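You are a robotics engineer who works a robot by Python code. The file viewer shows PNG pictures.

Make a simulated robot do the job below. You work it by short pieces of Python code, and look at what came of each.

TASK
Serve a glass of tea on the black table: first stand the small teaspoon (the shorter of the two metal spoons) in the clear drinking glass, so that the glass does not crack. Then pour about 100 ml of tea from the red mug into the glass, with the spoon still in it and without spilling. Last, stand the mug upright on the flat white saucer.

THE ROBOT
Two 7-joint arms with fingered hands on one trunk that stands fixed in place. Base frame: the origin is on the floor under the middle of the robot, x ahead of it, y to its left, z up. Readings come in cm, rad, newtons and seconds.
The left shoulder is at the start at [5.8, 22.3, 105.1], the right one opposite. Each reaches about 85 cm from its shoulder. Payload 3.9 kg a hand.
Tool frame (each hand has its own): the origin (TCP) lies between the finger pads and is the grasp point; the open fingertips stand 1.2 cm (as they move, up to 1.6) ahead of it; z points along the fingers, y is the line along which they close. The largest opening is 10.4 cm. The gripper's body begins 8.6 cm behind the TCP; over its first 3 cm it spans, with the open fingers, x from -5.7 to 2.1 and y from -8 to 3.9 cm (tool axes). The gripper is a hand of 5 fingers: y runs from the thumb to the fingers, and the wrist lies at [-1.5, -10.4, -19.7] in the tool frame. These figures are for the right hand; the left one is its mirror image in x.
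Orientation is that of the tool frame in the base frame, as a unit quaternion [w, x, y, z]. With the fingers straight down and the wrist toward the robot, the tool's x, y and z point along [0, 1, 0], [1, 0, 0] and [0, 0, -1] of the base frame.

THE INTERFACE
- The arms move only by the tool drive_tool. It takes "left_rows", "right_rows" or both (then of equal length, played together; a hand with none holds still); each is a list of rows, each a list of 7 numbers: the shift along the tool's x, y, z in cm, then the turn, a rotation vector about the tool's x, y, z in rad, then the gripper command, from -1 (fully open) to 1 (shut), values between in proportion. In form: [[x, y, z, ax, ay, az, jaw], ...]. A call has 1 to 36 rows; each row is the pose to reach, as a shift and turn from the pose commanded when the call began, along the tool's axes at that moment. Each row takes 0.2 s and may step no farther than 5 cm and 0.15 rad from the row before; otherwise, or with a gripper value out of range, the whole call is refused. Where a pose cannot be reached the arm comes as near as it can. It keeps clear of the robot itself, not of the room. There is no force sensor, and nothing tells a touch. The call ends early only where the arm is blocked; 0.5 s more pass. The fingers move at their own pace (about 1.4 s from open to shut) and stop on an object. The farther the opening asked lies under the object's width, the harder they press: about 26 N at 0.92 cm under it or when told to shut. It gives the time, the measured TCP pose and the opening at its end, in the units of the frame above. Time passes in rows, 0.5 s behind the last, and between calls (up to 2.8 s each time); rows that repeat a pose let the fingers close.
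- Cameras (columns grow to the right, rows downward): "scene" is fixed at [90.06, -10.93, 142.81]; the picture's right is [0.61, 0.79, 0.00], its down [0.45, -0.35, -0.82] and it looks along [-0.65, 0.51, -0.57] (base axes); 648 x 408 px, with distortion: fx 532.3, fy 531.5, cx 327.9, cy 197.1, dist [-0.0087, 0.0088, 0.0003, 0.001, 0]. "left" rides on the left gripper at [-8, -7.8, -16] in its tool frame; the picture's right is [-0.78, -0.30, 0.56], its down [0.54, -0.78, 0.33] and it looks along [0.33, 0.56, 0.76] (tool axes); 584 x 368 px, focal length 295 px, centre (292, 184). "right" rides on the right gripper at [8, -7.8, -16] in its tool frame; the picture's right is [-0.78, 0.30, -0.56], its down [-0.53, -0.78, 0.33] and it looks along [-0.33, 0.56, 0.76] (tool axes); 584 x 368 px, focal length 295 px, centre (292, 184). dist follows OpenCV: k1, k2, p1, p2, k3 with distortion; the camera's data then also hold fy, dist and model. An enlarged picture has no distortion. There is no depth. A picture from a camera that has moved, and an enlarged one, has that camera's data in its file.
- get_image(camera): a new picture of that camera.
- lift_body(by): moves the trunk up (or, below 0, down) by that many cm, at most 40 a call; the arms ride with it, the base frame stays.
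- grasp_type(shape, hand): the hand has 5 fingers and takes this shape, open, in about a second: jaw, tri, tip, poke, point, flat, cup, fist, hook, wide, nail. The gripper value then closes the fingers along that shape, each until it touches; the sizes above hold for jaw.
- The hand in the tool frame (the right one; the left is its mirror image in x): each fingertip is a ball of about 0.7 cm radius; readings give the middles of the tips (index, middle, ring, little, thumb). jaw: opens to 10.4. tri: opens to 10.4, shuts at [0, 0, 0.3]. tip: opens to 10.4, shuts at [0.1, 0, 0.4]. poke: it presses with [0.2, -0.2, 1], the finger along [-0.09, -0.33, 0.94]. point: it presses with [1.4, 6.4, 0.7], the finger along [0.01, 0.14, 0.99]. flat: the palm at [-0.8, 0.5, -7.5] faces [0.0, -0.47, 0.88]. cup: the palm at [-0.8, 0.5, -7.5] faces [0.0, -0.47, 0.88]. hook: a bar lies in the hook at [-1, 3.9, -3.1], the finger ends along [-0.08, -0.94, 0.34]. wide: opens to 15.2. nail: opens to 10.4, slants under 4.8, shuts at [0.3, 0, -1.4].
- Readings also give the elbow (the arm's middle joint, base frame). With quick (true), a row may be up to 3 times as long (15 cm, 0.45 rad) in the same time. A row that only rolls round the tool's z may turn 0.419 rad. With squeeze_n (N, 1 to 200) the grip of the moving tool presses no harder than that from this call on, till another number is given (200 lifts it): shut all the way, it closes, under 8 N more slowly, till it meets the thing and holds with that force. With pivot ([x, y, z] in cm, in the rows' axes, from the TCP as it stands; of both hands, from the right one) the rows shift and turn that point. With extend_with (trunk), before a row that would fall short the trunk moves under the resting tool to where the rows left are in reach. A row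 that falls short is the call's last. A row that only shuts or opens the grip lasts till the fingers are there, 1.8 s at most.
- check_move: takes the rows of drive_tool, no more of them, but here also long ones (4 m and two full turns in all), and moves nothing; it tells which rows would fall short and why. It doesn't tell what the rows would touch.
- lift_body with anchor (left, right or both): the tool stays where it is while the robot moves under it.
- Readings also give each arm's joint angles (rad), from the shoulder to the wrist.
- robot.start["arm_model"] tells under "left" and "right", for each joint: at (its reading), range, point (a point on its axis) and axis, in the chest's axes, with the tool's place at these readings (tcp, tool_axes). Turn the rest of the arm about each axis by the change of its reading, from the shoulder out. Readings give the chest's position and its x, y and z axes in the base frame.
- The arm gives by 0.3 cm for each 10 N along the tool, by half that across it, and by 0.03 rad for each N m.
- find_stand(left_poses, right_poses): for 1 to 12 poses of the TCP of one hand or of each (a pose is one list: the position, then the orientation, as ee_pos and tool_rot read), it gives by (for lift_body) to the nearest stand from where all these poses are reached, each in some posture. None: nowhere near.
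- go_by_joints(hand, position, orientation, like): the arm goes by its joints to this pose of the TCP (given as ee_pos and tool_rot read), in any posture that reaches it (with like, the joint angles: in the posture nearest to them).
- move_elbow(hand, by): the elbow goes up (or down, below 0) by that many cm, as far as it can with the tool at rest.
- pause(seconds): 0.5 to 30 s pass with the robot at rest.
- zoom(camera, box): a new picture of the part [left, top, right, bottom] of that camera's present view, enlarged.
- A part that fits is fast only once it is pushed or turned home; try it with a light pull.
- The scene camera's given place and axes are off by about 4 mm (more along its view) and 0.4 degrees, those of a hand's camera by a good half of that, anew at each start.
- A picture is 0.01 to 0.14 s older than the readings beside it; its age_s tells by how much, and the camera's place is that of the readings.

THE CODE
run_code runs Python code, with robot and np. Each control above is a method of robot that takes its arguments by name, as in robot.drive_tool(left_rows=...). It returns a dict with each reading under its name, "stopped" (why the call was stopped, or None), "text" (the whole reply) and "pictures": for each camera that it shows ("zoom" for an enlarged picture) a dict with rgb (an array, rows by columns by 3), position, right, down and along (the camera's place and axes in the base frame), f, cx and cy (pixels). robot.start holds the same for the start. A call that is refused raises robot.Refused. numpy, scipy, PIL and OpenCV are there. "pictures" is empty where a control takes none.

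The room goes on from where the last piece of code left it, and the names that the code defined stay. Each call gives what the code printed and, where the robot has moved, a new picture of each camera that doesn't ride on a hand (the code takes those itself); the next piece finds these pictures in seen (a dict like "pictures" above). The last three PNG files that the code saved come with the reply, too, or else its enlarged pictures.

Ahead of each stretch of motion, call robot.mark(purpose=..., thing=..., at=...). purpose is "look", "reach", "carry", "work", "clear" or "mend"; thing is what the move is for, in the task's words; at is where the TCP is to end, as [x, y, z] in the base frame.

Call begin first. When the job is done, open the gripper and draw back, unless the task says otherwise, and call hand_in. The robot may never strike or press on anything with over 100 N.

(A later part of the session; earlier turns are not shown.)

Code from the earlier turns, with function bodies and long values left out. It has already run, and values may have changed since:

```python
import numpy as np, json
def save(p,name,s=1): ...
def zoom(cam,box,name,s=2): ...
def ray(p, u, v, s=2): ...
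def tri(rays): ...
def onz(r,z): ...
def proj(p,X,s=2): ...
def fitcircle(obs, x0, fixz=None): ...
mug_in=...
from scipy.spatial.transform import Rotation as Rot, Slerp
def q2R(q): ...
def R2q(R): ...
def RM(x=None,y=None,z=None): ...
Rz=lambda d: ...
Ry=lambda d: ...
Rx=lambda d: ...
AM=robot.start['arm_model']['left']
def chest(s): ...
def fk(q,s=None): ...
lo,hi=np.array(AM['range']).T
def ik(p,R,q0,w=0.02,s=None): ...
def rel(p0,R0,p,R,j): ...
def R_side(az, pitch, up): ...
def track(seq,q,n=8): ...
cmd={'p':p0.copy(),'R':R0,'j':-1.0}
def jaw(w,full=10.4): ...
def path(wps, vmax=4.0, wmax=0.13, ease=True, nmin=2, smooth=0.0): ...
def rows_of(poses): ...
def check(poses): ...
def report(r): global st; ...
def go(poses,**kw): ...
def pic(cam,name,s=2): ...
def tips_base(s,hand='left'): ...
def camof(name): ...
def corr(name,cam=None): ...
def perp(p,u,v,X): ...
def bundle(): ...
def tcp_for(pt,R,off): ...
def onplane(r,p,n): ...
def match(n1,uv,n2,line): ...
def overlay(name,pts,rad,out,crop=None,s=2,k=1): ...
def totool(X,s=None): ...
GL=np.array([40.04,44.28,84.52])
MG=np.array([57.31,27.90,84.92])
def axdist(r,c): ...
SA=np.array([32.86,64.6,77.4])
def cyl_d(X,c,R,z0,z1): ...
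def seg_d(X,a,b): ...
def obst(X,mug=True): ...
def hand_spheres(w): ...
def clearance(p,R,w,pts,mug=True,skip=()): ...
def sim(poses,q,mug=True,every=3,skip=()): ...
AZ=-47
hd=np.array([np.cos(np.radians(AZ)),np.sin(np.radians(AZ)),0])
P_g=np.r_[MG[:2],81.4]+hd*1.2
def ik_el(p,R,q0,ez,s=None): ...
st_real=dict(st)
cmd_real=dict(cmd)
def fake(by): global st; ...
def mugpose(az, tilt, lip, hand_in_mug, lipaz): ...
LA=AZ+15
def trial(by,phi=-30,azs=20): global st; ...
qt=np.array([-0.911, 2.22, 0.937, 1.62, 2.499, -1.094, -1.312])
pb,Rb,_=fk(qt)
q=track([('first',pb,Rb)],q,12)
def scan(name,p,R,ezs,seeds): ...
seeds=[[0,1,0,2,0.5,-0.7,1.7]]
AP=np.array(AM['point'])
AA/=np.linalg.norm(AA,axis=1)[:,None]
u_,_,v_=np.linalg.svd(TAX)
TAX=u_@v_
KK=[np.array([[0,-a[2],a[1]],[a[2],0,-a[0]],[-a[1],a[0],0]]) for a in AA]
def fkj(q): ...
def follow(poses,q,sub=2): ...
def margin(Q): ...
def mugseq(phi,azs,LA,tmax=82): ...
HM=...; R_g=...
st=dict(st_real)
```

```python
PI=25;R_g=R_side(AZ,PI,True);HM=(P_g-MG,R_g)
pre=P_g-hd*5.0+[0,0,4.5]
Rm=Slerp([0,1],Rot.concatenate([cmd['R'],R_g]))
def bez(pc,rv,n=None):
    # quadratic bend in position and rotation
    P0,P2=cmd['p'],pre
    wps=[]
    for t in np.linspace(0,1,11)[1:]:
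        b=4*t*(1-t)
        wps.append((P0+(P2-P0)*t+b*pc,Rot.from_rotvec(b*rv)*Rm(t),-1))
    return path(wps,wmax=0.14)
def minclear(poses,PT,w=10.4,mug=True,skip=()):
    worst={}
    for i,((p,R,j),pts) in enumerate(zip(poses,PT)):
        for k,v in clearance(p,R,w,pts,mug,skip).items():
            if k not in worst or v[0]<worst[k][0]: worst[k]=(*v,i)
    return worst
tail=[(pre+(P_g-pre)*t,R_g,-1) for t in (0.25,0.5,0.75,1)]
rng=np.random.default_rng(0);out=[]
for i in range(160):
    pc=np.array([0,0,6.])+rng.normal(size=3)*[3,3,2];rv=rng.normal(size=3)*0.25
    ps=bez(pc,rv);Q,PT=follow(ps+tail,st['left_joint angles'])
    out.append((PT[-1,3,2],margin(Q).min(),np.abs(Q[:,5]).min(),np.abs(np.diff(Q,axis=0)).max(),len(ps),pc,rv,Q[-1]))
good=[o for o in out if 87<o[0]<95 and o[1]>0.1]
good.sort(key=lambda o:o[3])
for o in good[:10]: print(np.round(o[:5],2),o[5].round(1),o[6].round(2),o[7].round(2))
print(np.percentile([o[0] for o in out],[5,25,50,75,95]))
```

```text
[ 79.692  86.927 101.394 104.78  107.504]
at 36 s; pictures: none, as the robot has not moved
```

```python
out.sort(key=lambda o:o[0])
for o in out[::6]: print(np.round(o[:5],2),o[5].round(1),o[6].round(2),o[7].round(2))
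qg,_=ik_el(P_g,R_g,[0,1,0,2,0.5,-0.7,1.7],90)
Q,PT=follow(tail[::-1][1:]+[(pre,R_g,-1)],qg);qpre=Q[-1];print('qpre',qpre.round(2),PT[-1,3])
q0=np.array(st['left_joint angles']);poses=[];PTS=[]
for t in np.linspace(0,1,16):
    p,R,pts,_=fkj(q0+(qpre-q0)*t);poses.append((p,Rot.from_matrix(R),-1));PTS.append(pts);print(p.round(1),pts[5].round(0),pts[3].round(0))
print(minclear(poses,PTS))
```

```text
[72.94  0.31  0.24  0.37 24.  ] [2.9 1.6 5.7] [ 0.27 -0.37  0.34] [ 0.32  0.12  0.28  1.99  0.51 -1.01  0.94]
[77.76  0.3   0.22  0.47 22.  ] [1.2 3.1 5.7] [ 0.34 -0.17  0.09] [ 0.26  0.59 -0.05  1.99  0.43 -0.77  1.52]
[82.56 -0.93  0.07  0.27 23.  ] [2.4 2.5 6.2] [-0.36 -0.03 -0.19] [ 0.31  0.82 -0.25  1.99  3.45  0.68 -1.27]
[83.99 -0.67  0.06  0.19 24.  ] [-1.4  4.2  6.7] [-0.12 -0.49 -0.33] [ 0.33  0.88 -0.31  1.99  3.41  0.66 -1.17]
[84.63 -0.65  0.05  0.17 26.  ] [-3.8 -3.5  2.5] [-0.24 -0.78 -0.29] [ 0.35  0.91 -0.34  1.99  3.39  0.65 -1.12]
[85.92  0.33  0.22  0.52 22.  ] [ 4.8 -3.3  6.7] [ 0.11 -0.09  0.15] [ 0.38  0.95 -0.4   1.99  0.21 -0.64  2.11]
[86.55 -0.56  0.06  0.22 23.  ] [1.6 5.2 4.3] [-0.45 -0.12  0.02] [ 0.4   0.98 -0.44  1.99  3.33  0.64 -0.99]
[87.1  -0.53  0.04  0.23 23.  ] [-1.  -1.1  5.5] [-0.39 -0.12 -0.11] [ 0.41  1.   -0.47  1.99  3.31  0.63 -0.95]
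[87.9  -0.5   0.06  0.32 22.  ] [-2.5  7.   4.6] [-0.11 -0.27 -0.09] [ 0.44  1.02 -0.51  1.99  3.28  0.63 -0.9 ]
[88.58 -0.47  0.05  0.34 23.  ] [-4.3  0.8  4.9] [-0.26 -0.26  0.07] [ 0.46  1.04 -0.55  1.99  3.26  0.62 -0.85]
[89.16 -0.44  0.01  0.43 23.  ] [-2.8  2.   6.7] [-0.14 -0.28  0.08] [ 0.49  1.06 -0.59  1.99  3.24  0.62 -0.81]
[90.79 -0.38  0.04  0.62 22.  ] [ 2.9 -1.1  7.5] [-0.17 -0.17  0.15] [ 0.56  1.11 -0.7   1.99  3.19  0.62 -0.7 ]
[96.98 -0.94  0.13  0.54 22.  ] [-6.8  1.2  4.8] [ 0.03 -0.02  0.05] [-2.1   1.91  1.84  1.99  2.99  0.63 -0.29]
[101.03  -0.5    0.05   0.25  22.  ] [-2.3  2.3  4.2] [-0.07 -0.06  0.14] [-1.65  1.91  1.31  1.99  2.88  0.66 -0.04]
[102.78  -0.33   0.04   0.16  22.  ] [-3.1  3.4  8.1] [ 0.08 -0.2  -0.03] [-1.48  1.93  1.1   1.99  2.83  0.68  0.07]
[103.7   -0.26   0.2    0.79  22.  ] [3.7 0.9 6. ] [ 0.11  0.18 -0.18] [-1.39  1.95  1.    1.99 -0.33 -0.69  3.27]
[103.9   -0.28   0.25   0.7   23.  ] [ 0.7 -2.5  8.2] [ 0.04  0.3  -0.32] [-1.38  1.95  0.98  1.99 -0.34 -0.7   3.28]
[104.11  -0.29   0.47   0.36  22.  ] [ 4.4 -0.1  5.3] [0.05 0.21 0.25] [-1.36  1.96  0.95  1.99 -0.34 -0.7   3.29]
[104.28  -0.3    0.35   0.64  22.  ] [ 2.1  2.6 10.5] [-0.01  0.3  -0.03] [-1.35  1.96  0.94  1.99 -0.34 -0.7   3.3 ]
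[104.48  -0.31   0.4    0.77  24.  ] [-4.5  4.2  8.2] [-0.07  0.53 -0.09] [-1.33  1.97  0.92  1.99 -0.35 -0.7   3.31]
[104.83  -0.33   0.43   0.38  22.  ] [ 2.6 -1.8  8.8] [0.09 0.12 0.14] [-1.3   1.97  0.88  1.99 -0.36 -0.71  3.33]
[105.21  -0.12   0.     0.13  22.  ] [-1.5 -2.7  4.9] [-0.17 -0.03 -0.  ] [-1.27  1.98  0.84  1.99  2.78  0.71  0.21]
[105.45  -0.37   0.26   0.66  22.  ] [2.2 4.1 3.8] [-0.15  0.24  0.18] [-1.26  1.99  0.82  1.99 -0.37 -0.72  3.37]
[106.15  -0.41   0.18   0.75  22.  ] [-1.3 -3.5  9.5] [-0.12  0.08 -0.06] [-1.21  2.01  0.76  1.99 -0.38 -0.73  3.41]
[106.97  -0.46   0.44   0.56  22.  ] [-1.4 -3.   4.6] [-0.37  0.3   0.4 ] [-1.16  2.04  0.69  1.99 -0.4  -0.74  3.46]
[107.35   0.01   0.03   0.14  23.  ] [-2.9  1.7  5.4] [ 0.08 -0.32  0.21] [-1.14  2.05  0.66  1.99  2.73  0.75  0.34]
[109.    -3.05   0.08   1.76  22.  ] [ 2.9 -0.3  6.8] [-0.09  0.02 -0.07] [-4.2   1.04  3.68  1.99  2.71  0.78  0.44]
qpre [ 0.42  1.34 -0.53  2.12  0.13 -0.57  2.52] [ 9.618 53.959 96.968]
[37.4 47.2 92.9] [ 25.  58. 108.] [-2. 53. 95.]
[38.4 47.3 90. ] [ 27.  57. 107.] [-1. 53. 95.]
[39.4 47.1 87.6] [ 28.  56. 105.] [ 0. 53. 95.]
[40.4 46.8 85.7] [ 30.  54. 104.] [ 1. 53. 94.]
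[41.6 46.3 84.1] [ 31.  52. 103.] [ 2. 53. 94.]
[43.  45.7 82.9] [ 32.  51. 102.] [ 3. 53. 94.]
[44.5 44.9 82. ] [ 33.  49. 101.] [ 4. 53. 94.]
[46.2 44.  81.5] [ 34.  47. 100.] [ 5. 53. 94.]
[48.  42.9 81.3] [35. 46. 99.] [ 6. 53. 95.]
[49.7 41.7 81.4] [35. 44. 98.] [ 6. 54. 95.]
[51.3 40.3 81.8] [35. 43. 97.] [ 7. 54. 95.]
[52.7 38.7 82.4] [35. 41. 96.] [ 8. 54. 95.]
[53.8 36.9 83.2] [35. 40. 95.] [ 8. 54. 96.]
[54.6 34.9 84.2] [35. 39. 95.] [ 9. 54. 96.]
[54.9 32.8 85.1] [35. 38. 94.] [ 9. 54. 97.]
[54.7 30.7 85.9] [34. 37. 93.] [10. 54. 97.]
{'glass': (-4.2, 'th', 7), 'spoon': (-0.9, 'th', 7), 'plant': (5.1, 'ringPIP', 10), 'wall': (14.1, 'wrist', 0), 'saucer': (8.7, 'th', 4), 'table': (3.7, 'th', 9), 'mug': (1.9, 'th', 14)}
at 36 s; pictures: none, as the robot has not moved
```

```python
def bez3(x):
    P0,P2=cmd['p'],pre;wps=[]
    for t in np.linspace(0,1,11)[1:]:
        b1=6.75*t*(1-t)**2;b2=6.75*t*t*(1-t)
        wps.append((P0+(P2-P0)*t+b1*x[:3]+b2*x[3:6],Rot.from_rotvec(b1*x[6:9]+b2*x[9:12])*Rm(t),-1))
    return path(wps,wmax=0.14)
def cost(x,full=False):
    ps=bez3(x);Q,PT=follow(ps+tail,st['left_joint angles'])
    ez=PT[-1,3,2];m=margin(Q).min();s6=np.abs(Q[:,5]).min();dq=np.abs(np.diff(Q,axis=0)).max()
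    c=0.05*max(0,abs(ez-90)-1)**2+20*max(0,0.2-m)+10*max(0,0.5-s6)+3*dq+0.1*len(ps)+0.003*(x[:6]**2).sum()
    if c<best[0] or full:
        w=minclear(ps[1::2],PT[1:len(ps):2]);c+=sum(max(0,3.0-v[0]) for k,v in w.items() if k!='mug')+max(0,2-w['mug'][0])
        if full: print('ez',ez,'marg',m,'s6',s6,'dq',dq,len(ps),w,Q[-1].round(2))
    return c
import time
t0=time.time();best=[1e9,None]
x=np.r_[0,0,4,0,0,4,0.1,0.1,0.1,0.1,0.1,0.1];best=[cost(x),x]
sc=np.r_[[2]*6,[0.15]*6]
while time.time()-t0<40:
    f=rng.choice([1.5,0.7,0.3]);x=best[1]+rng.normal(size=12)*sc*f*(rng.random(12)<0.6)
    c=cost(x)
    if c<best[0]: best=[c,x]
print(best[0],best[1].round(2));cost(best[1],True)
```

```text
20.423009465629764 [ 2.43 -1.91  3.7   2.46 -0.38  3.22 -0.2   0.05 -0.16  0.3   0.39  0.28]
ez 103.44575618785552 marg -0.26 s6 0.5719957469156596 dq 0.2862378961932478 25 {'glass': (3.8, 'palm2', 11), 'spoon': (3.7, 'th', 1), 'plant': (9.6, 'ring', 8), 'wall': (13.5, 'wrist', 0), 'saucer': (15.3, 'th', 0), 'table': (7.1, 'lit', 11), 'mug': (2.3, 'th', 11)} [-1.42  1.94  1.02  1.99 -0.32 -0.69  3.25]
at 36 s; pictures: none, as the robot has not moved
```

```python
def search(T=25,starts=None):
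    global best
    res_=[]
    for x in starts:
        best=[1e9,None];best=[cost(x),x];t0=time.time()
        while time.time()-t0<T/len(starts):
            f=rng.choice([1.5,0.7,0.3]);x=best[1]+rng.normal(size=12)*sc*f*(rng.random(12)<0.6)
            c=cost(x)
            if c<best[0]: best=[c,x]
        print(round(best[0],2),best[1].round(2));cost(best[1],True);res_.append(best)
    return min(res_,key=lambda b:b[0])
def cost(x,full=False):
    ps=bez3(x);Q,PT=follow(ps+tail,st['left_joint angles'])
    ez=PT[-1,3,2];m=margin(Q).min();s6=np.abs(Q[:,5]).min();dq=np.abs(np.diff(Q,axis=0)).max()
    c=0.05*max(0,abs(ez-86.5)-1)**2+20*max(0,0.2-m)+10*max(0,0.45-s6)+3*dq+0.1*len(ps)+0.003*(x[:6]**2).sum()
    if c<best[0] or full:
        w=minclear(ps[1::2],PT[1:len(ps):2]);c+=sum(max(0,3.0-v[0]) for k,v in w.items() if k!='mug')+max(0,2-w['mug'][0])
        if full: print('ez',ez,'marg',m,'s6',s6,'dq',dq,len(ps),w,Q[-1].round(2))
    return c
fake(8);cmd['p']=cmd_real['p']+[0,0,8]
st['left_joint angles']=follow([(cmd['p'],cmd['R'],0)]*2,st_real['left_joint angles'])[0][-1]
b=search(45,[np.r_[2,1,2,2,1,2,0.2,-0.2,0.2,0.2,-0.2,0.2],np.r_[3,0,2,3,0,2,0.2,0,0.3,0.3,0.1,0.3],np.r_[3,0,2,3,0,2,0.3,-0.2,0,0.3,0.2,0.2]])
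st=dict(st_real);cmd.update(cmd_real)
```

```text
3.61 [-5.36 -0.31  6.6   2.6   2.02  9.31 -0.08  0.04  0.49  0.13 -0.08  0.05]
ez 85.63330827837527 marg 0.23 s6 0.48250654386866054 dq 0.26598310372507206 23 {'glass': (3.8, 'palm2', 10), 'spoon': (7.9, 'palm2', 10), 'plant': (9.7, 'ring', 9), 'wall': (14.6, 'wrist', 0), 'saucer': (19.1, 'fore', 10), 'table': (7.7, 'elbow', 10), 'mug': (2.6, 'th', 10)} [ 0.21  0.57 -0.18  1.74  0.35 -0.5   1.54]
38.19 [ 3.66 -0.98 -1.26  2.66 -4.12  1.17  0.11  0.19  0.21 -0.02  0.37  0.19]
ez 104.89092219147118 marg -0.78 s6 0.48239496281149014 dq 0.31289732671672343 24 {'glass': (3.4, 'heel', 11), 'spoon': (6.6, 'th', 3), 'plant': (10.5, 'lit', 7), 'wall': (15.1, 'wrist', 0), 'saucer': (19.7, 'wrist', 11), 'table': (6.5, 'lit', 11), 'mug': (2.2, 'mid', 10)} [-1.93  2.07  1.37  1.74 -0.54 -0.63  3.34]
38.15 [-0.25 -0.16  3.03  4.36 -0.46  0.84  0.54  0.11 -0.2   0.33  0.31  0.33]
ez 104.99477772945855 marg -0.77 s6 0.5727131780928596 dq 0.2530708298927995 26 {'glass': (3.4, 'heel', 12), 'spoon': (7.8, 'palm2', 12), 'plant': (8.8, 'ring', 8), 'wall': (16.9, 'wrist', 0), 'saucer': (19.7, 'wrist', 12), 'table': (6.5, 'lit', 12), 'mug': (2.0, 'th', 10)} [-1.93  2.07  1.36  1.74 -0.54 -0.63  3.35]
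at 36 s; pictures: none, as the robot has not moved
```

```python
robot.mark(purpose='reach',thing='red mug',at=P_g.tolist())
r=robot.lift_body(by=9);print(r['text'][:1500])
st=dict(st,**r)
r=robot.grasp_type(shape='jaw',hand='left');cmd['j']=-1
cmd['p']=cmd_real['p']+[0,0,9];report(r)
st_real=dict(st);cmd_real=dict(cmd)
print(fk(st['left_joint angles'])[0])
```

```text
time_s: 37.8
left_ee_pos: [37.42, 47.44, 101.59]
left_tool_rot: [0.014, 0.924, -0.029, 0.381]
left_opening: 3.69
left_shape: nail
left_fingertips: [[-0.18, 2.6, -1.4], [0.82, -0.43, -4.8], [2.46, -0.68, -5.54], [3.64, -0.89, -6.22], [-0.16, -2.66, -1.55]]
left_joint angles: [0.037, 0.979, 0.798, 1.787, 1.838, -1.724, -1.78]
left_elbow: [3.89, 50.27, 97.17]
right_ee_pos: [43.4, 5.27, 123.73]
right_tool_rot: [-0.001, 0.707, 0.707, 0.0]
right_opening: 10.37
right_shape: jaw
right_fingertips: [[0.53, 5.78, 0.29], [-1.05, 5.94, 0.44], [-2.84, 5.94, -0.01], [-4.34, 5.71, -1.84], [0.04, -5.9, 0.24]]
right_joint angles: [2.244, 0.138, -1.356, 1.484, -1.625, 1.773, -1.805]
right_elbow: [29.42, -24.76, 133.34]
trunk travel left (down, up): [-26.0, 13.2]
chest position: [-1.03, 0.28, 114.38]
chest axes: [[0.9979, -0.0002, -0.0649], [0.0, 1.0, -0.0024], [0.0649, 0.0024, 0.9979]]
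t 38.7 stopped None pos [ 37.44  47.43 101.61] err [-0.2  -0.08  0.14] roterr [-0.002  0.001 -0.002] open 9.67
 q [0.035, 0.981, 0.796, 1.787, 1.838, -1.723, -1.78] elbow [3.63, 50.51, 97.38] chest [-1.08, 0.28, 114.39]
 tips [[-0.53, 5.19, 0.48], [1.09, 5.13, 0.38], [2.82, 5.18, 0.12], [4.23, 4.68, -1.51], [-0.09, -5.8, 0.15]]
[ 37.389  47.247 101.779]
at 39 s; pictures: scene
```

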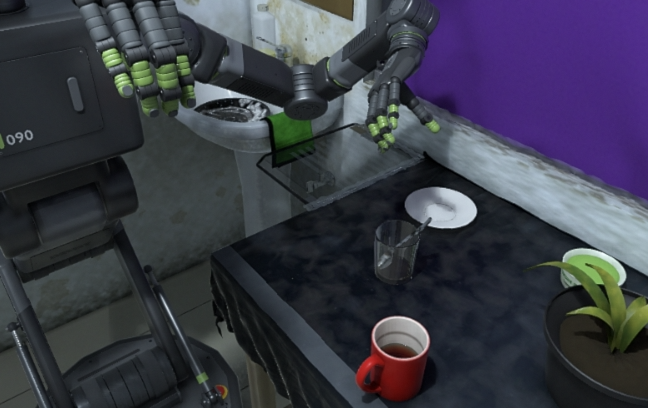

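```python
def cost(x,full=False):
    ps=bez3(x);Q,PT=follow(ps+tail,st['left_joint angles'])
    ez=PT[-1,3,2];m=margin(Q).min();s6=np.abs(Q[:,5]).min();dq=np.abs(np.diff(Q,axis=0)).max()
    c=0.05*max(0,abs(ez-87.5)-1)**2+20*max(0,0.2-m)+10*max(0,0.42-s6)+3*dq+0.1*len(ps)+0.01*(x[:6]**2).sum()
    if c<best[0] or full:
        w=minclear(ps[1::2],PT[1:len(ps):2]);c+=sum(max(0,3.0-v[0]) for k,v in w.items() if k!='mug')+max(0,2-w['mug'][0])
        if full: print('ez',ez,'marg',m,'s6',s6,'dq',dq,len(ps),w,Q[-1].round(2))
    return c
b=search(45,[np.r_[0,0,2,0,0,2,0,0,0.2,0.1,0,0.1],np.r_[1,0,2,1,0,2,0.1,0.1,0.1,0.1,0.1,0.1],np.r_[0,0,3,0,0,3,0,0,0,0,0,0]])
```

```text
3.32 [-0.45 -1.2  -0.78  0.31 -0.22  0.83  0.   -0.02  0.12  0.09 -0.09  0.03]
ez 82.71496913445792 marg 0.28 s6 0.8629159633205623 dq 0.12300135177635169 22 {'glass': (3.4, 'palm2', 9), 'spoon': (6.1, 'th', 3), 'plant': (10.6, 'litPIP', 8), 'wall': (14.7, 'wrist', 0), 'saucer': (17.8, 'wrist', 7), 'table': (4.2, 'fore', 9), 'mug': (2.2, 'th', 10)} [ 0.28 -0.12  0.48  1.69  0.61 -0.86  0.44]
3.41 [-1.29  0.57  2.36  0.02 -1.51  1.67  0.06 -0.01  0.03  0.13 -0.1   0.15]
ez 82.8242106026039 marg 0.27 s6 0.8732228055467739 dq 0.13537814061308207 22 {'glass': (3.4, 'heel', 10), 'spoon': (7.7, 'palm2', 9), 'plant': (10.6, 'midPIP', 10), 'wall': (14.4, 'wrist', 0), 'saucer': (19.7, 'wrist', 10), 'table': (4.3, 'fore', 9), 'mug': (2.2, 'th', 10)} [ 0.29 -0.13  0.5   1.69  0.61 -0.87  0.42]
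3.18 [ 0.55 -0.9   1.    0.6  -1.9   2.44  0.18  0.28 -0.06 -0.12  0.3   0.  ]
ez 84.5611496146924 marg 0.3 s6 0.531569503328972 dq 0.1910493842287363 23 {'glass': (3.7, 'palm2', 10), 'spoon': (7.9, 'palm2', 10), 'plant': (10.6, 'midPIP', 10), 'wall': (14.8, 'wrist', 0), 'saucer': (19.8, 'fore', 10), 'table': (7.2, 'lit', 10), 'mug': (2.3, 'mid', 10)} [ 0.17  0.42 -0.05  1.69  0.48 -0.53  1.24]
at 39 s; pictures: none, as the robot has not moved
```

```python
def cost(x,full=False):
    ps=bez3(x);Q,PT=follow(ps+tail,st['left_joint angles'])
    ez=PT[-1,3,2];m=margin(Q).min();s6=np.abs(Q[:,5]).min();dq=np.abs(np.diff(Q,axis=0)).max()
    c=0.4*max(0,abs(ez-87.5)-0.7)**2+20*max(0,0.2-m)+10*max(0,0.4-s6)+3*dq+0.1*len(ps)+0.01*(x[:6]**2).sum()
    if c<best[0] or full:
        w=minclear(ps[1::2],PT[1:len(ps):2]);c+=sum(max(0,3.0-v[0]) for k,v in w.items() if k!='mug')+max(0,2-w['mug'][0])
        if full: print('ez',ez,'marg',m,'s6',s6,'dq',dq,len(ps),w,Q[-1].round(2),PT[-1,3])
    return c
b=search(30,[b[1],np.r_[0,0,1,0,0,1,0.1,0.3,0,0,0.3,0]])
ps=bez3(b[1]);Q,PT=follow(ps+tail,st['left_joint angles']);qg=Q[-1]
print(minclear(ps+tail,PT))
for phi in (-40,-30,-20):
  for azs in (-10,5,20):
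    a,b2=mugseq(phi,azs,AZ+18);Q,PT=follow(a+b2,qg)
    print(phi,azs,'marg',margin(Q),'min|q6|',np.abs(Q[:,5]).min().round(2),'pour q',Q[len(a)-1].round(1),'elb',PT[len(a)-1,3].round(0),'end elb',PT[-1,3].round(0))
```

```text
3.26 [ 1.2  -0.31  1.73  0.7  -2.35  2.    0.17  0.46  0.15 -0.26  0.36  0.3 ]
ez 86.46093341275136 marg 0.3 s6 0.47303572910223773 dq 0.19111605456831748 25 {'glass': (3.9, 'palm2', 11), 'spoon': (8.1, 'palm2', 11), 'plant': (10.8, 'midPIP', 11), 'wall': (14.8, 'wrist', 0), 'saucer': (20.0, 'fore', 11), 'table': (7.4, 'lit', 11), 'mug': (2.4, 'mid', 11)} [ 0.18  0.55 -0.19  1.69  0.36 -0.47  1.51] [ 8.144 39.06  86.461]
3.32 [-0.77 -1.78  1.68  0.14  0.07  3.79 -0.02  0.17 -0.15  0.07  0.57  0.16]
ez 86.56215918425163 marg 0.3 s6 0.47069027688277354 dq 0.19668895330963831 25 {'glass': (3.7, 'palm2', 11), 'spoon': (7.9, 'palm2', 11), 'plant': (10.6, 'midPIP', 10), 'wall': (14.0, 'wrist', 0), 'saucer': (19.6, 'fore', 11), 'table': (7.2, 'lit', 11), 'mug': (2.5, 'mid', 11)} [ 0.19  0.55 -0.2   1.69  0.36 -0.47  1.52] [ 8.169 39.219 86.562]
{'glass': (2.4, 'wrist', 27), 'spoon': (7.4, 'wrist', 28), 'plant': (10.4, 'midPIP', 25), 'wall': (14.1, 'wrist', 0), 'saucer': (19.3, 'fore', 25), 'table': (2.0, 'lit', 28), 'mug': (0.4, 'thIP', 28)}
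-40 -10 marg [0.44 0.76 1.54 0.46 1.63 0.58 1.48] min|q6| 0.51 pour q [-0.7  1.8  0.5  2.   1.2 -1.4  1.3] elb [ 10.  54. 119.] end elb [-7. 35. 86.]
-40 5 marg [0.44 0.63 1.56 0.42 1.63 0.58 1.48] min|q6| 0.51 pour q [-0.7  1.8  0.5  2.   1.2 -1.4  1.3] elb [ 10.  54. 119.] end elb [-4. 31. 83.]
-40 20 marg [0.44 0.53 1.6  0.34 1.63 0.58 1.29] min|q6| 0.51 pour q [-0.7  1.8  0.5  2.   1.2 -1.4  1.3] elb [ 10.  54. 119.] end elb [-1. 28. 82.]
-30 -10 marg [0.5  0.68 1.55 0.35 1.55 0.47 1.44] min|q6| 0.51 pour q [-0.7  1.9  0.4  1.9  1.3 -1.4  1.5] elb [ 11.  53. 121.] end elb [-6. 35. 85.]
-30 5 marg [0.5  0.63 1.59 0.35 1.55 0.47 1.44] min|q6| 0.51 pour q [-0.7  1.9  0.4  1.9  1.3 -1.4  1.5] elb [ 11.  53. 121.] end elb [-4. 31. 83.]
-30 20 marg [0.5  0.54 1.63 0.29 1.55 0.47 1.26] min|q6| 0.51 pour q [-0.7  1.9  0.4  1.9  1.3 -1.4  1.5] elb [ 11.  53. 121.] end elb [-1. 28. 82.]
-20 -10 marg [0.54 0.57 1.57 0.26 1.43 0.36 1.31] min|q6| 0.51 pour q [-0.6  2.   0.3  1.9  1.4 -1.4  1.7] elb [ 13.  52. 124.] end elb [-7. 36. 86.]
-20 5 marg [0.54 0.57 1.62 0.26 1.43 0.33 1.31] min|q6| 0.51 pour q [-0.6  2.   0.3  1.9  1.4 -1.4  1.7] elb [ 13.  52. 124.] end elb [-4. 32. 84.]
-20 20 marg [0.54 0.57 1.68 0.25 1.43 0.3  1.21] min|q6| 0.51 pour q [-0.6  2.   0.3  1.9  1.4 -1.4  1.7] elb [ 13.  52. 124.] end elb [-2. 29. 82.]
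at 39 s; pictures: none, as the robot has not moved
```

```python
bias=np.array([0.15,0.08,-0.15])
ps=bez3(b[1]);check(ps+tail)
r=go(ps,squeeze_n=200)
pic('left','L30');zoom('scene',[230,150,470,408],'S30')
```

```text
every row is in reach
left fingertips at the last pose, as now bent (base frame): [[62.3, 30.2, 82.0], [62.2, 31.0, 80.4], [61.6, 31.9, 79.1], [59.6, 33.0, 78.4], [53.9, 22.8, 81.5]]
t 44.3 stopped None pos [54.61 30.66 86.13] err [-0.11 -0.02  0.23] roterr [ 0.002 -0.002 -0.003] open 10.27
 q [0.07, 0.726, -0.098, 1.881, 0.452, -0.538, 1.593] elbow [5.08, 44.18, 89.77] chest [-0.99, 0.27, 114.41]
 tips [[-0.69, 5.41, 0.42], [1.1, 5.95, 0.38], [2.7, 5.98, -0.02], [4.32, 5.6, -1.86], [-0.04, -5.92, 0.22]]
S30 (411, 648, 3) {'position': array([ 90.06, -10.93, 142.81]), 'right': array([0.614, 0.79 , 0.   ]), 'down': array([ 0.447, -0.348, -0.824]), 'along': array([-0.651,  0.506, -0.567]), 'f': 844.8, 'cx': 289.0, 'cy': 74.9, 'age_s': 0.027}
at 44 s; pictures: scene, L30.png, S30.png
```

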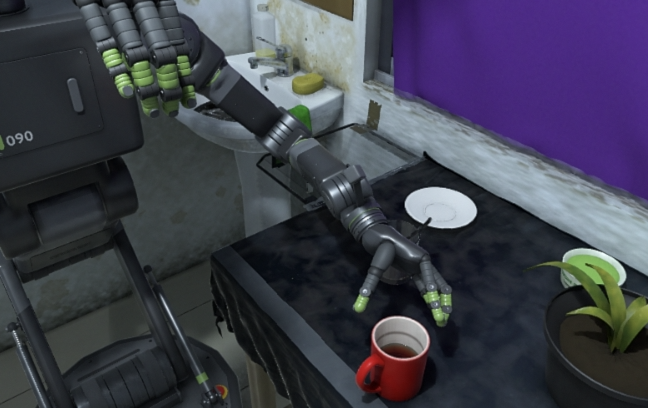

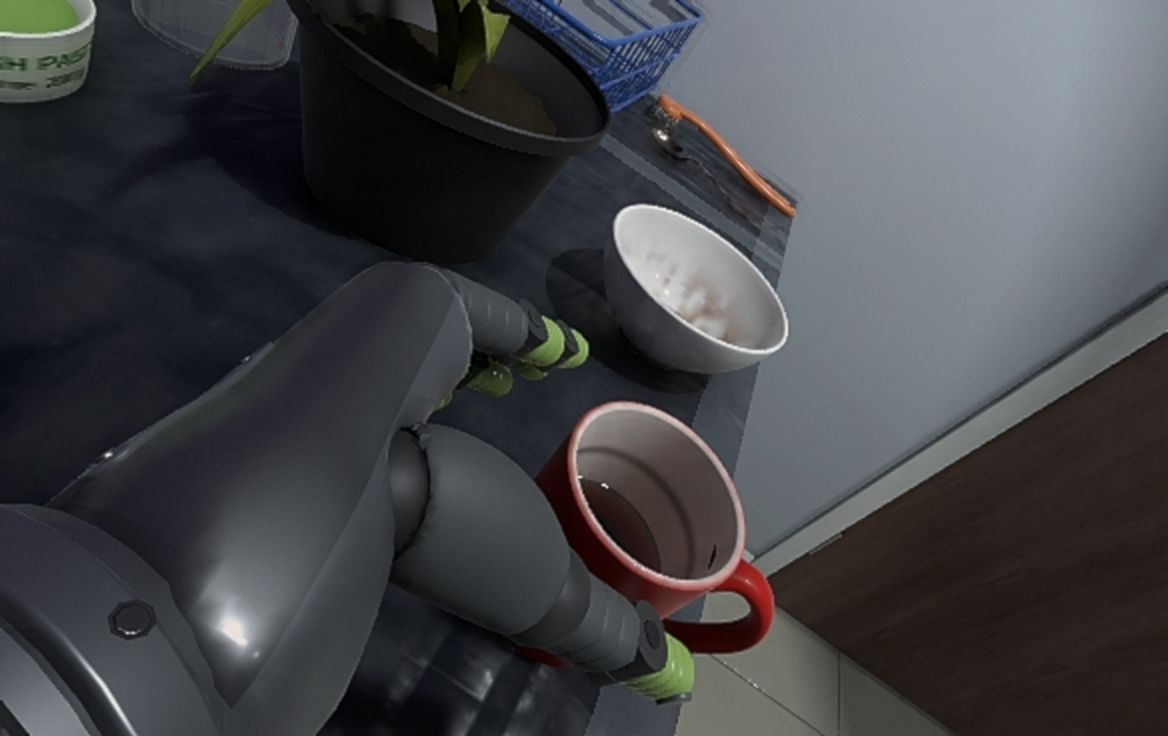

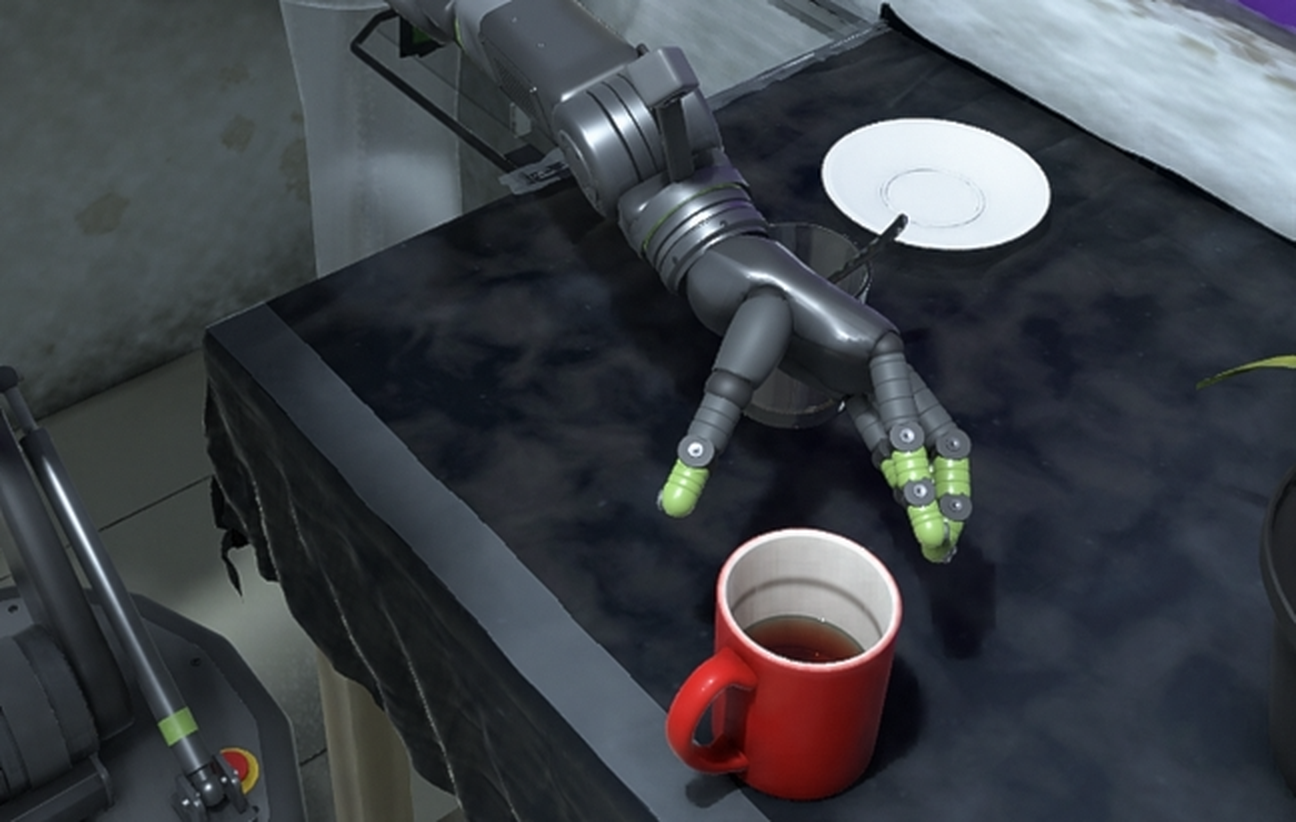

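```python
zoom('left',[310,35,420,125],'L31');zoom('left',[255,185,405,360],'L32');zoom('scene',[345,235,465,335],'S32')
```

```text
L31 (368, 584, 3) {'position': array([ 41.32,  33.37, 100.16]), 'right': array([ 0.349, -0.812,  0.468]), 'down': array([-0.515, -0.583, -0.629]), 'along': array([ 0.783, -0.021, -0.621]), 'f': 1207.4, 'cx': -6.5, 'cy': 609.2, 'age_s': 0.042}
L32 (368, 584, 3) {'position': array([ 41.32,  33.37, 100.16]), 'right': array([ 0.349, -0.812,  0.468]), 'down': array([-0.515, -0.583, -0.629]), 'along': array([ 0.783, -0.021, -0.621]), 'f': 621.0, 'cx': 212.1, 'cy': -2.1, 'age_s': 0.042}
S32 (411, 648, 3) {'position': array([ 90.06, -10.93, 142.81]), 'right': array([0.614, 0.79 , 0.   ]), 'down': array([ 0.447, -0.348, -0.824]), 'along': array([-0.651,  0.506, -0.567]), 'f': 2180.7, 'cx': 8.2, 'cy': -155.6, 'age_s': 0.027}
at 44 s; pictures: L31.png, L32.png, S32.png
```

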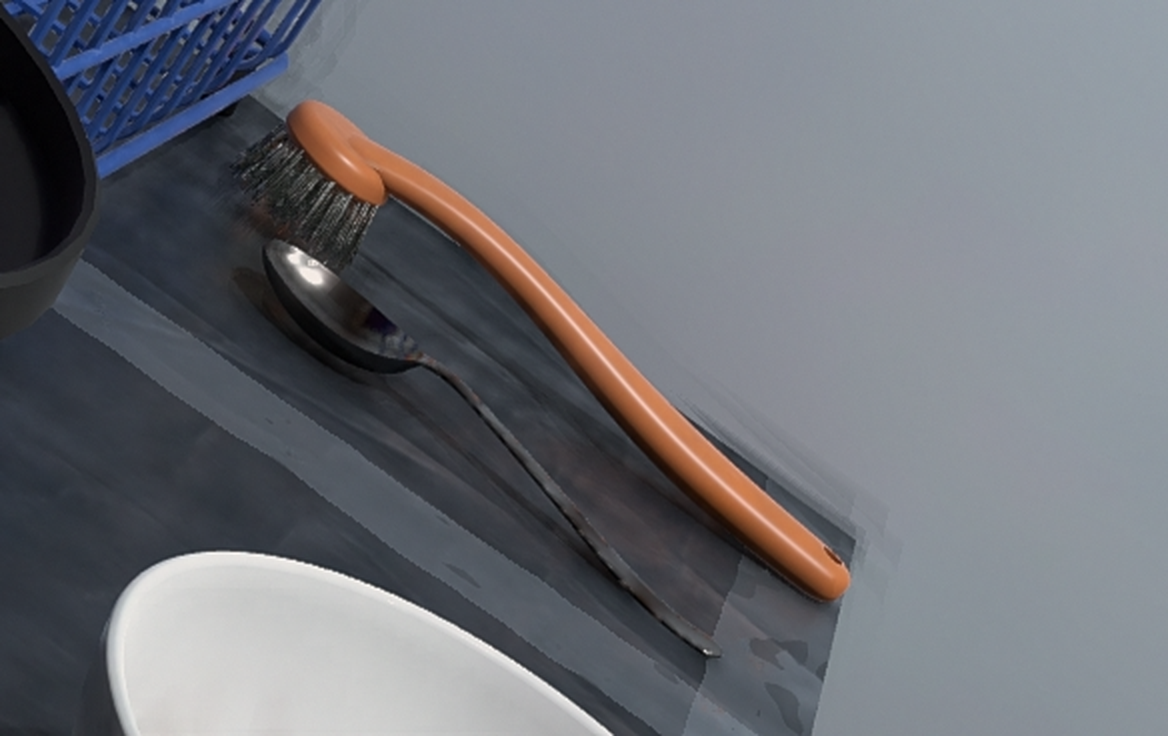

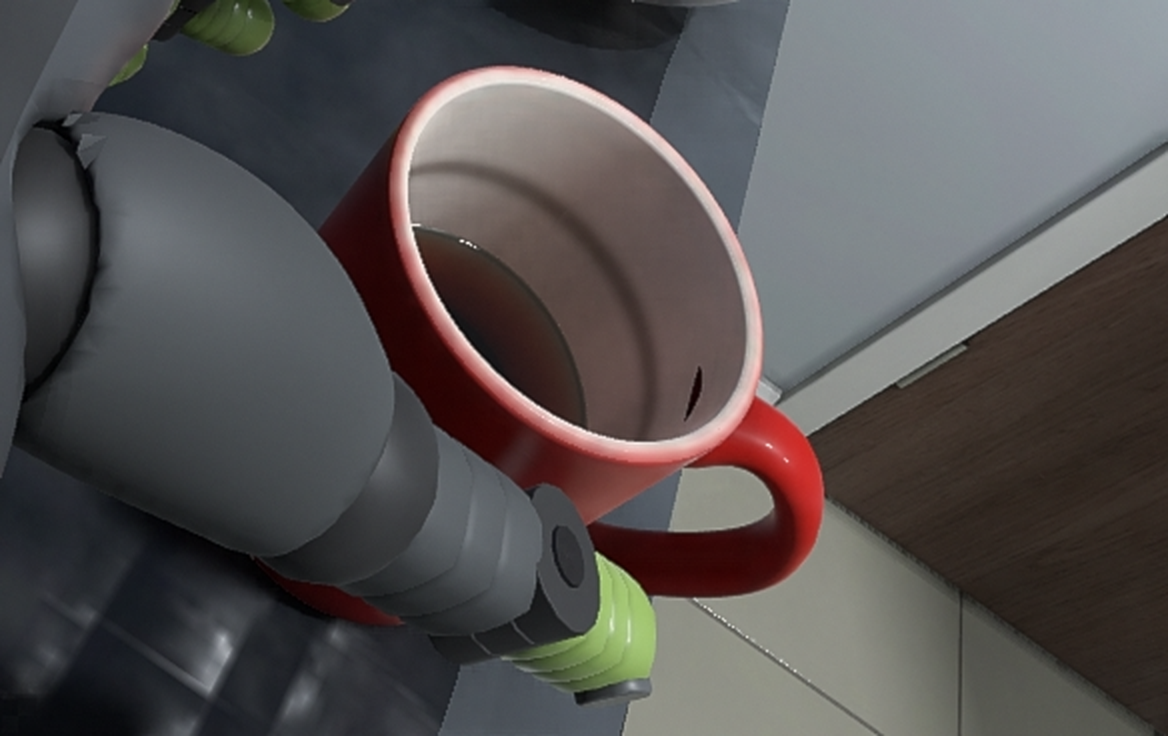

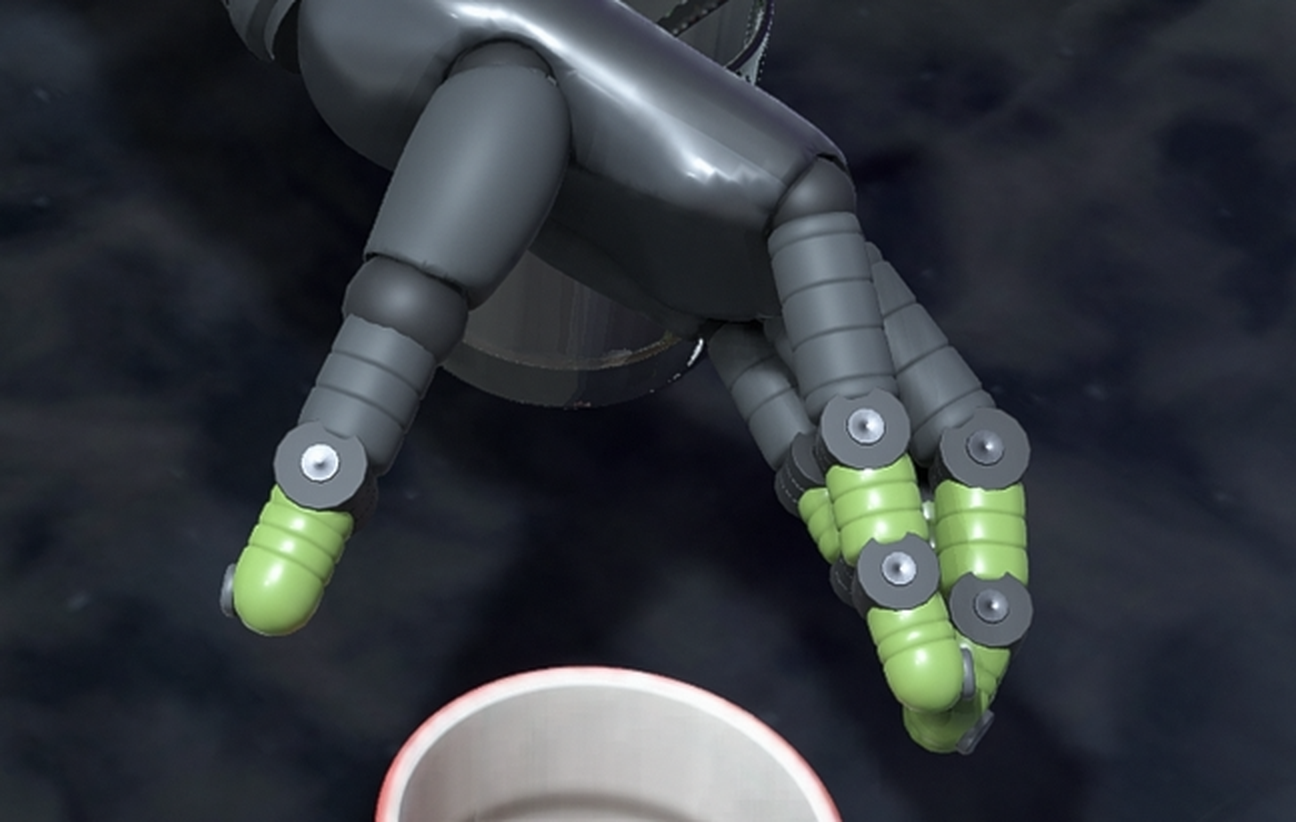

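```python
a_,_=tri([ray(corr('L31'),268,243),ray(corr('l_top'),512,80)]);b_,_2=tri([ray(corr('L31'),718,654),ray(corr('r_top'),703,100)])
print('far spoon',a_,b_,np.linalg.norm(a_-b_))
m32=[(409,185),(430,115),(500,81),(590,105),(680,185),(735,270),(747,340),(715,415),(645,442),(560,415),(470,335),(420,250)]
print(fitcircle([(corr('L32'),m32)],[57,28,85,3.5],84.92),fitcircle([(corr('L32'),m32),(corr('s_mug2'),mug_in['s_mug2']),(corr('r_mug'),mug_in['r_mug'])],[57,28,85,3.5]))
t32=[(415,226),(470,243),(520,280),(560,335),(580,390),(585,425)]
c,_=fitcircle([(corr('L32'),m32)],[57,28,85,3.5],84.92)
for z in (79.4,79.7,80): print(z,[round(float(np.hypot(*(onz(ray(corr('L32'),u,v),z)[:2]-c[:2]))),2) for u,v in t32])
def toolray(n,uv,x):
    o,d=ray(corr(n),*uv);ot=totool(o);dt=q2R(st['left_tool_rot']).inv().apply(d);return (ot+dt*(x-ot[0])/dt[0]).round(2)
for n,uv,x in [('thtip',(278,590),0),('thIP',(320,462),-0.95),('thMCP',(405,312),-0.2),('thCMC',(500,90),-0.6),('itip',(922,670),-.65),('iDIP',(898,568),-1.55),('iPIP',(866,425),-1.7),('iMCP',(815,200),-1.1),('mDIP',(991,604),0.3),('mPIP',(985,446),0.2)]:
    print(n,toolray('S32',uv,x))
print(tri([ray(corr('S32'),320,462),ray(corr('L32'),572,557)])[0],totool(tri([ray(corr('S32'),320,462),ray(corr('L32'),572,557)])[0]))
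```

```text
far spoon [116.15  41.99  77.77] [114.5   23.69  76.17] 18.443765884439113
(array([57.43, 27.97, 85.  ,  3.56]), np.float64(0.075)) (array([57.34, 27.92, 84.94,  3.57]), np.float64(0.069))
79.4 [3.69, 3.74, 3.74, 3.68, 3.62, 3.61]
79.7 [3.48, 3.47, 3.44, 3.39, 3.38, 3.41]
80 [3.29, 3.21, 3.14, 3.11, 3.14, 3.22]
thtip [ 0.   -6.02  0.12]
thIP [-0.95 -5.49 -1.97]
thMCP [-0.2  -4.31 -5.28]
thCMC [-0.6  -2.98 -9.72]
itip [-0.65  5.1   0.43]
iDIP [-1.55  4.54 -1.01]
iPIP [-1.7   3.88 -3.48]
iMCP [-1.1   2.83 -7.92]
mDIP [ 0.3   6.33 -1.22]
mPIP [ 0.2   6.13 -4.09]
[49.77 27.84 87.97] [-1.162 -5.462 -1.893]
at 44 s; pictures: none, as the robot has not moved
```

```python
MG=np.array([57.37,27.93,84.93])
yd=np.array([-hd[1],hd[0],0])
P_g=np.r_[MG[:2],81.35]+hd*0.8+yd*0.35
bias=np.array([0.12,0.03,-0.22])
robot.mark(purpose='reach',thing='red mug',at=P_g.tolist())
ps=path([(P_g-hd*2.5+[0,0,1.2]+bias,R_g,-1),(P_g+bias,R_g,-1)],vmax=1.5,smooth=1)
Q,PT=follow(ps,st['left_joint angles']);print(minclear(ps,PT),PT[-1,3])
r=go(ps)
zoom('left',[215,130,415,368],'L33');zoom('scene',[320,270,470,408],'S33');zoom('right',[0,60,170,200],'R33')
```

```text
{'glass': (1.5, 'wrist', 4), 'spoon': (6.6, 'wrist', 4), 'plant': (9.9, 'midPIP', 3), 'wall': (28.3, 'elbow', 0), 'saucer': (18.7, 'fore', 3), 'table': (1.7, 'lit', 6), 'mug': (0.0, 'thIP', 6)} [ 8.299 39.811 86.973]
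t 46.2 stopped None pos [58.13 27.59 81.3 ] err [-0.16 -0.02  0.17] roterr [-0.001  0.001  0.003] open 10.27
 q [0.185, 0.581, -0.213, 1.684, 0.349, -0.456, 1.557] elbow [7.91, 39.88, 87.22] chest [-1.12, 0.17, 114.5]
 tips [[-0.69, 5.41, 0.42], [1.1, 5.95, 0.38], [2.7, 5.98, -0.02], [4.32, 5.6, -1.86], [-0.04, -5.92, 0.22]]
L33 (368, 584, 3) {'position': array([44.82, 30.19, 95.41]), 'right': array([ 0.352, -0.811,  0.468]), 'down': array([-0.516, -0.585, -0.626]), 'along': array([ 0.781, -0.021, -0.624]), 'f': 456.6, 'cx': 256.4, 'cy': 83.5, 'age_s': 0.03}
S33 (411, 648, 3) {'position': array([ 90.06, -10.93, 142.81]), 'right': array([0.614, 0.79 , 0.   ]), 'down': array([ 0.447, -0.348, -0.824]), 'along': array([-0.651,  0.506, -0.567]), 'f': 1578.9, 'cx': 125.0, 'cy': -216.6, 'age_s': 0.047}
R33 (368, 584, 3) {'position': array([ 35.58,  13.36, 139.7 ]), 'right': array([ 0.297, -0.776,  0.557]), 'down': array([-0.777, -0.535, -0.332]), 'along': array([ 0.556, -0.334, -0.761]), 'f': 776.2, 'cx': 767.5, 'cy': 325.9, 'age_s': 0.038}
at 46 s; pictures: scene, L33.png, S33.png, R33.png
```

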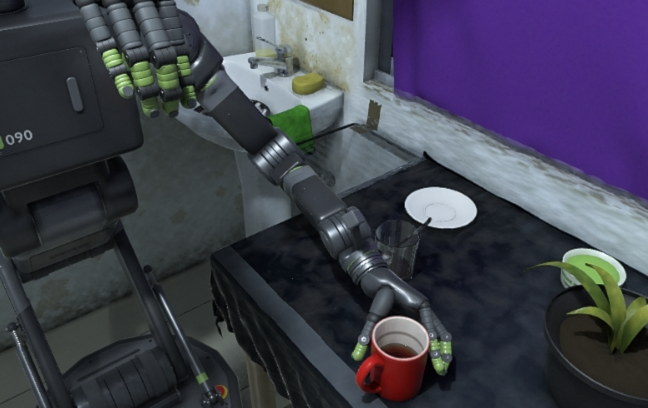

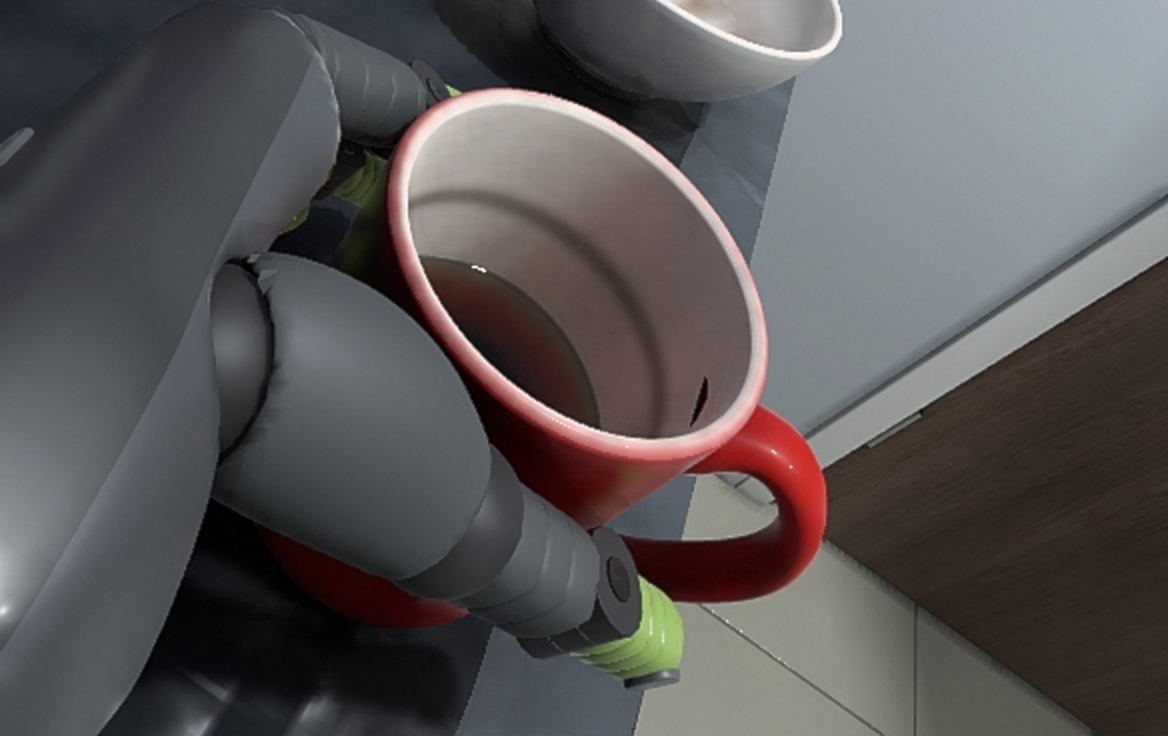

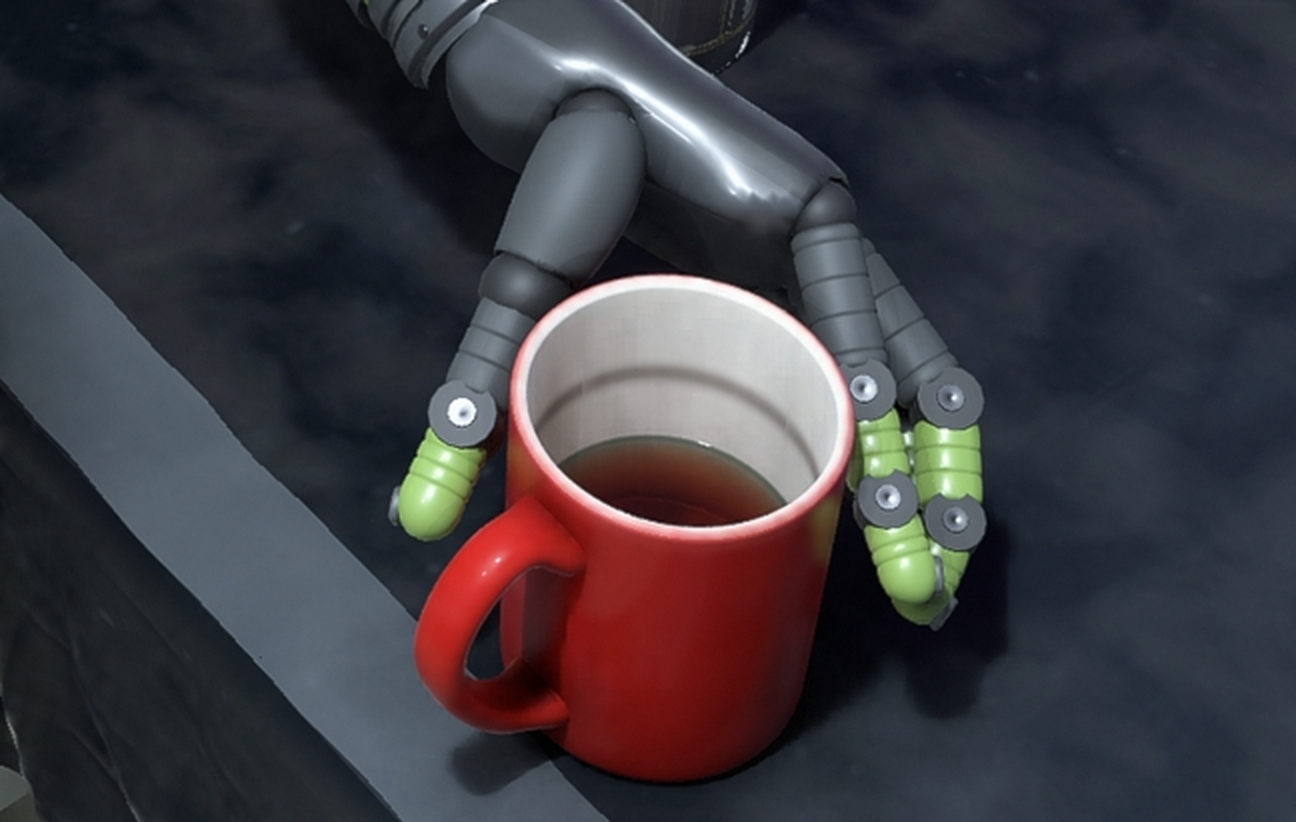

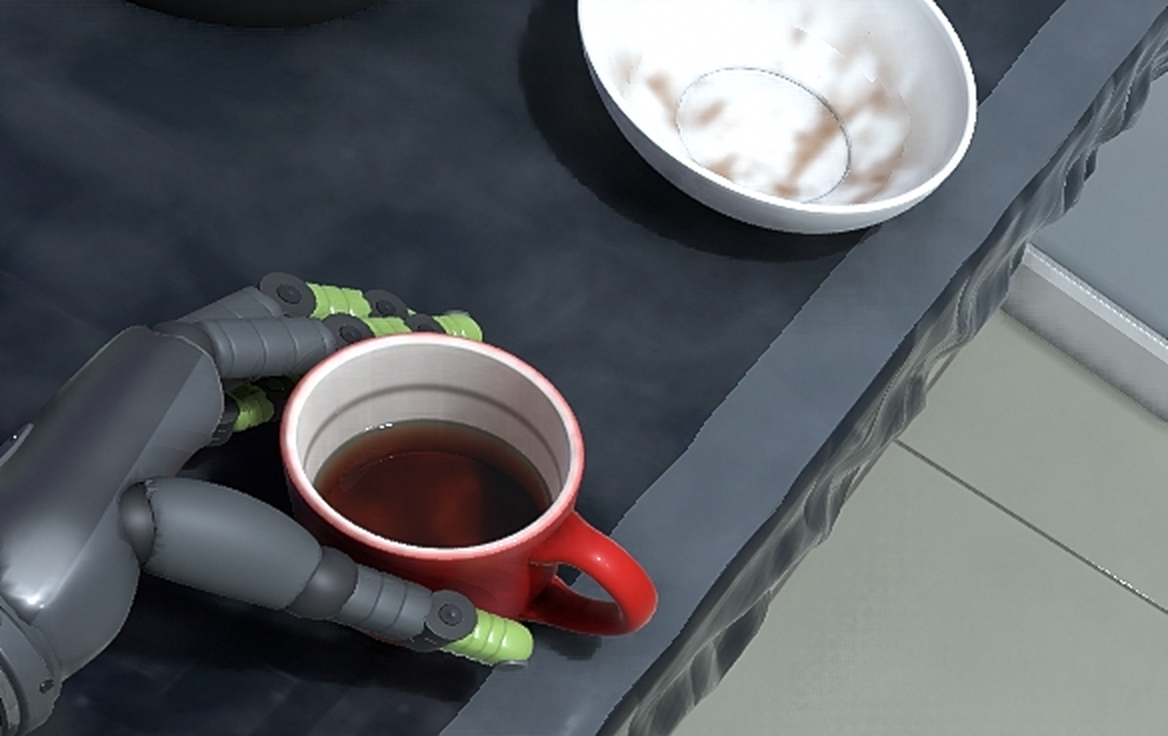

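```python
r=go([(cmd['p'],R_g,1.0)])
zoom('left',[215,130,415,368],'L34');zoom('scene',[320,270,470,408],'S34');zoom('right',[0,60,170,200],'R34')
```

```text
t 47.8 stopped None pos [58.16 27.63 81.3 ] err [-0.13  0.02  0.17] roterr [-0.001  0.001  0.003] open 8.03
 q [0.185, 0.581, -0.211, 1.684, 0.347, -0.456, 1.557] elbow [7.91, 39.88, 87.22] chest [-1.1, 0.17, 114.5]
 tips [[-0.51, 5.32, 0.42], [1.07, 4.01, 0.42], [2.67, 3.98, 0.0], [4.12, 4.34, -1.36], [0.0, -4.92, 0.32]]
L34 (368, 584, 3) {'position': array([44.85, 30.21, 95.41]), 'right': array([ 0.352, -0.811,  0.467]), 'down': array([-0.516, -0.585, -0.626]), 'along': array([ 0.781, -0.02 , -0.624]), 'f': 456.6, 'cx': 256.4, 'cy': 83.5, 'age_s': 0.052}
S34 (411, 648, 3) {'position': array([ 90.06, -10.93, 142.81]), 'right': array([0.614, 0.79 , 0.   ]), 'down': array([ 0.447, -0.348, -0.824]), 'along': array([-0.651,  0.506, -0.567]), 'f': 1578.9, 'cx': 125.0, 'cy': -216.6, 'age_s': 0.036}
R34 (368, 584, 3) {'position': array([ 35.61,  13.38, 139.69]), 'right': array([ 0.297, -0.776,  0.557]), 'down': array([-0.777, -0.535, -0.332]), 'along': array([ 0.556, -0.334, -0.761]), 'f': 776.2, 'cx': 767.5, 'cy': 325.9, 'age_s': 0.027}
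at 48 s; pictures: scene, L34.png, S34.png, R34.png
```

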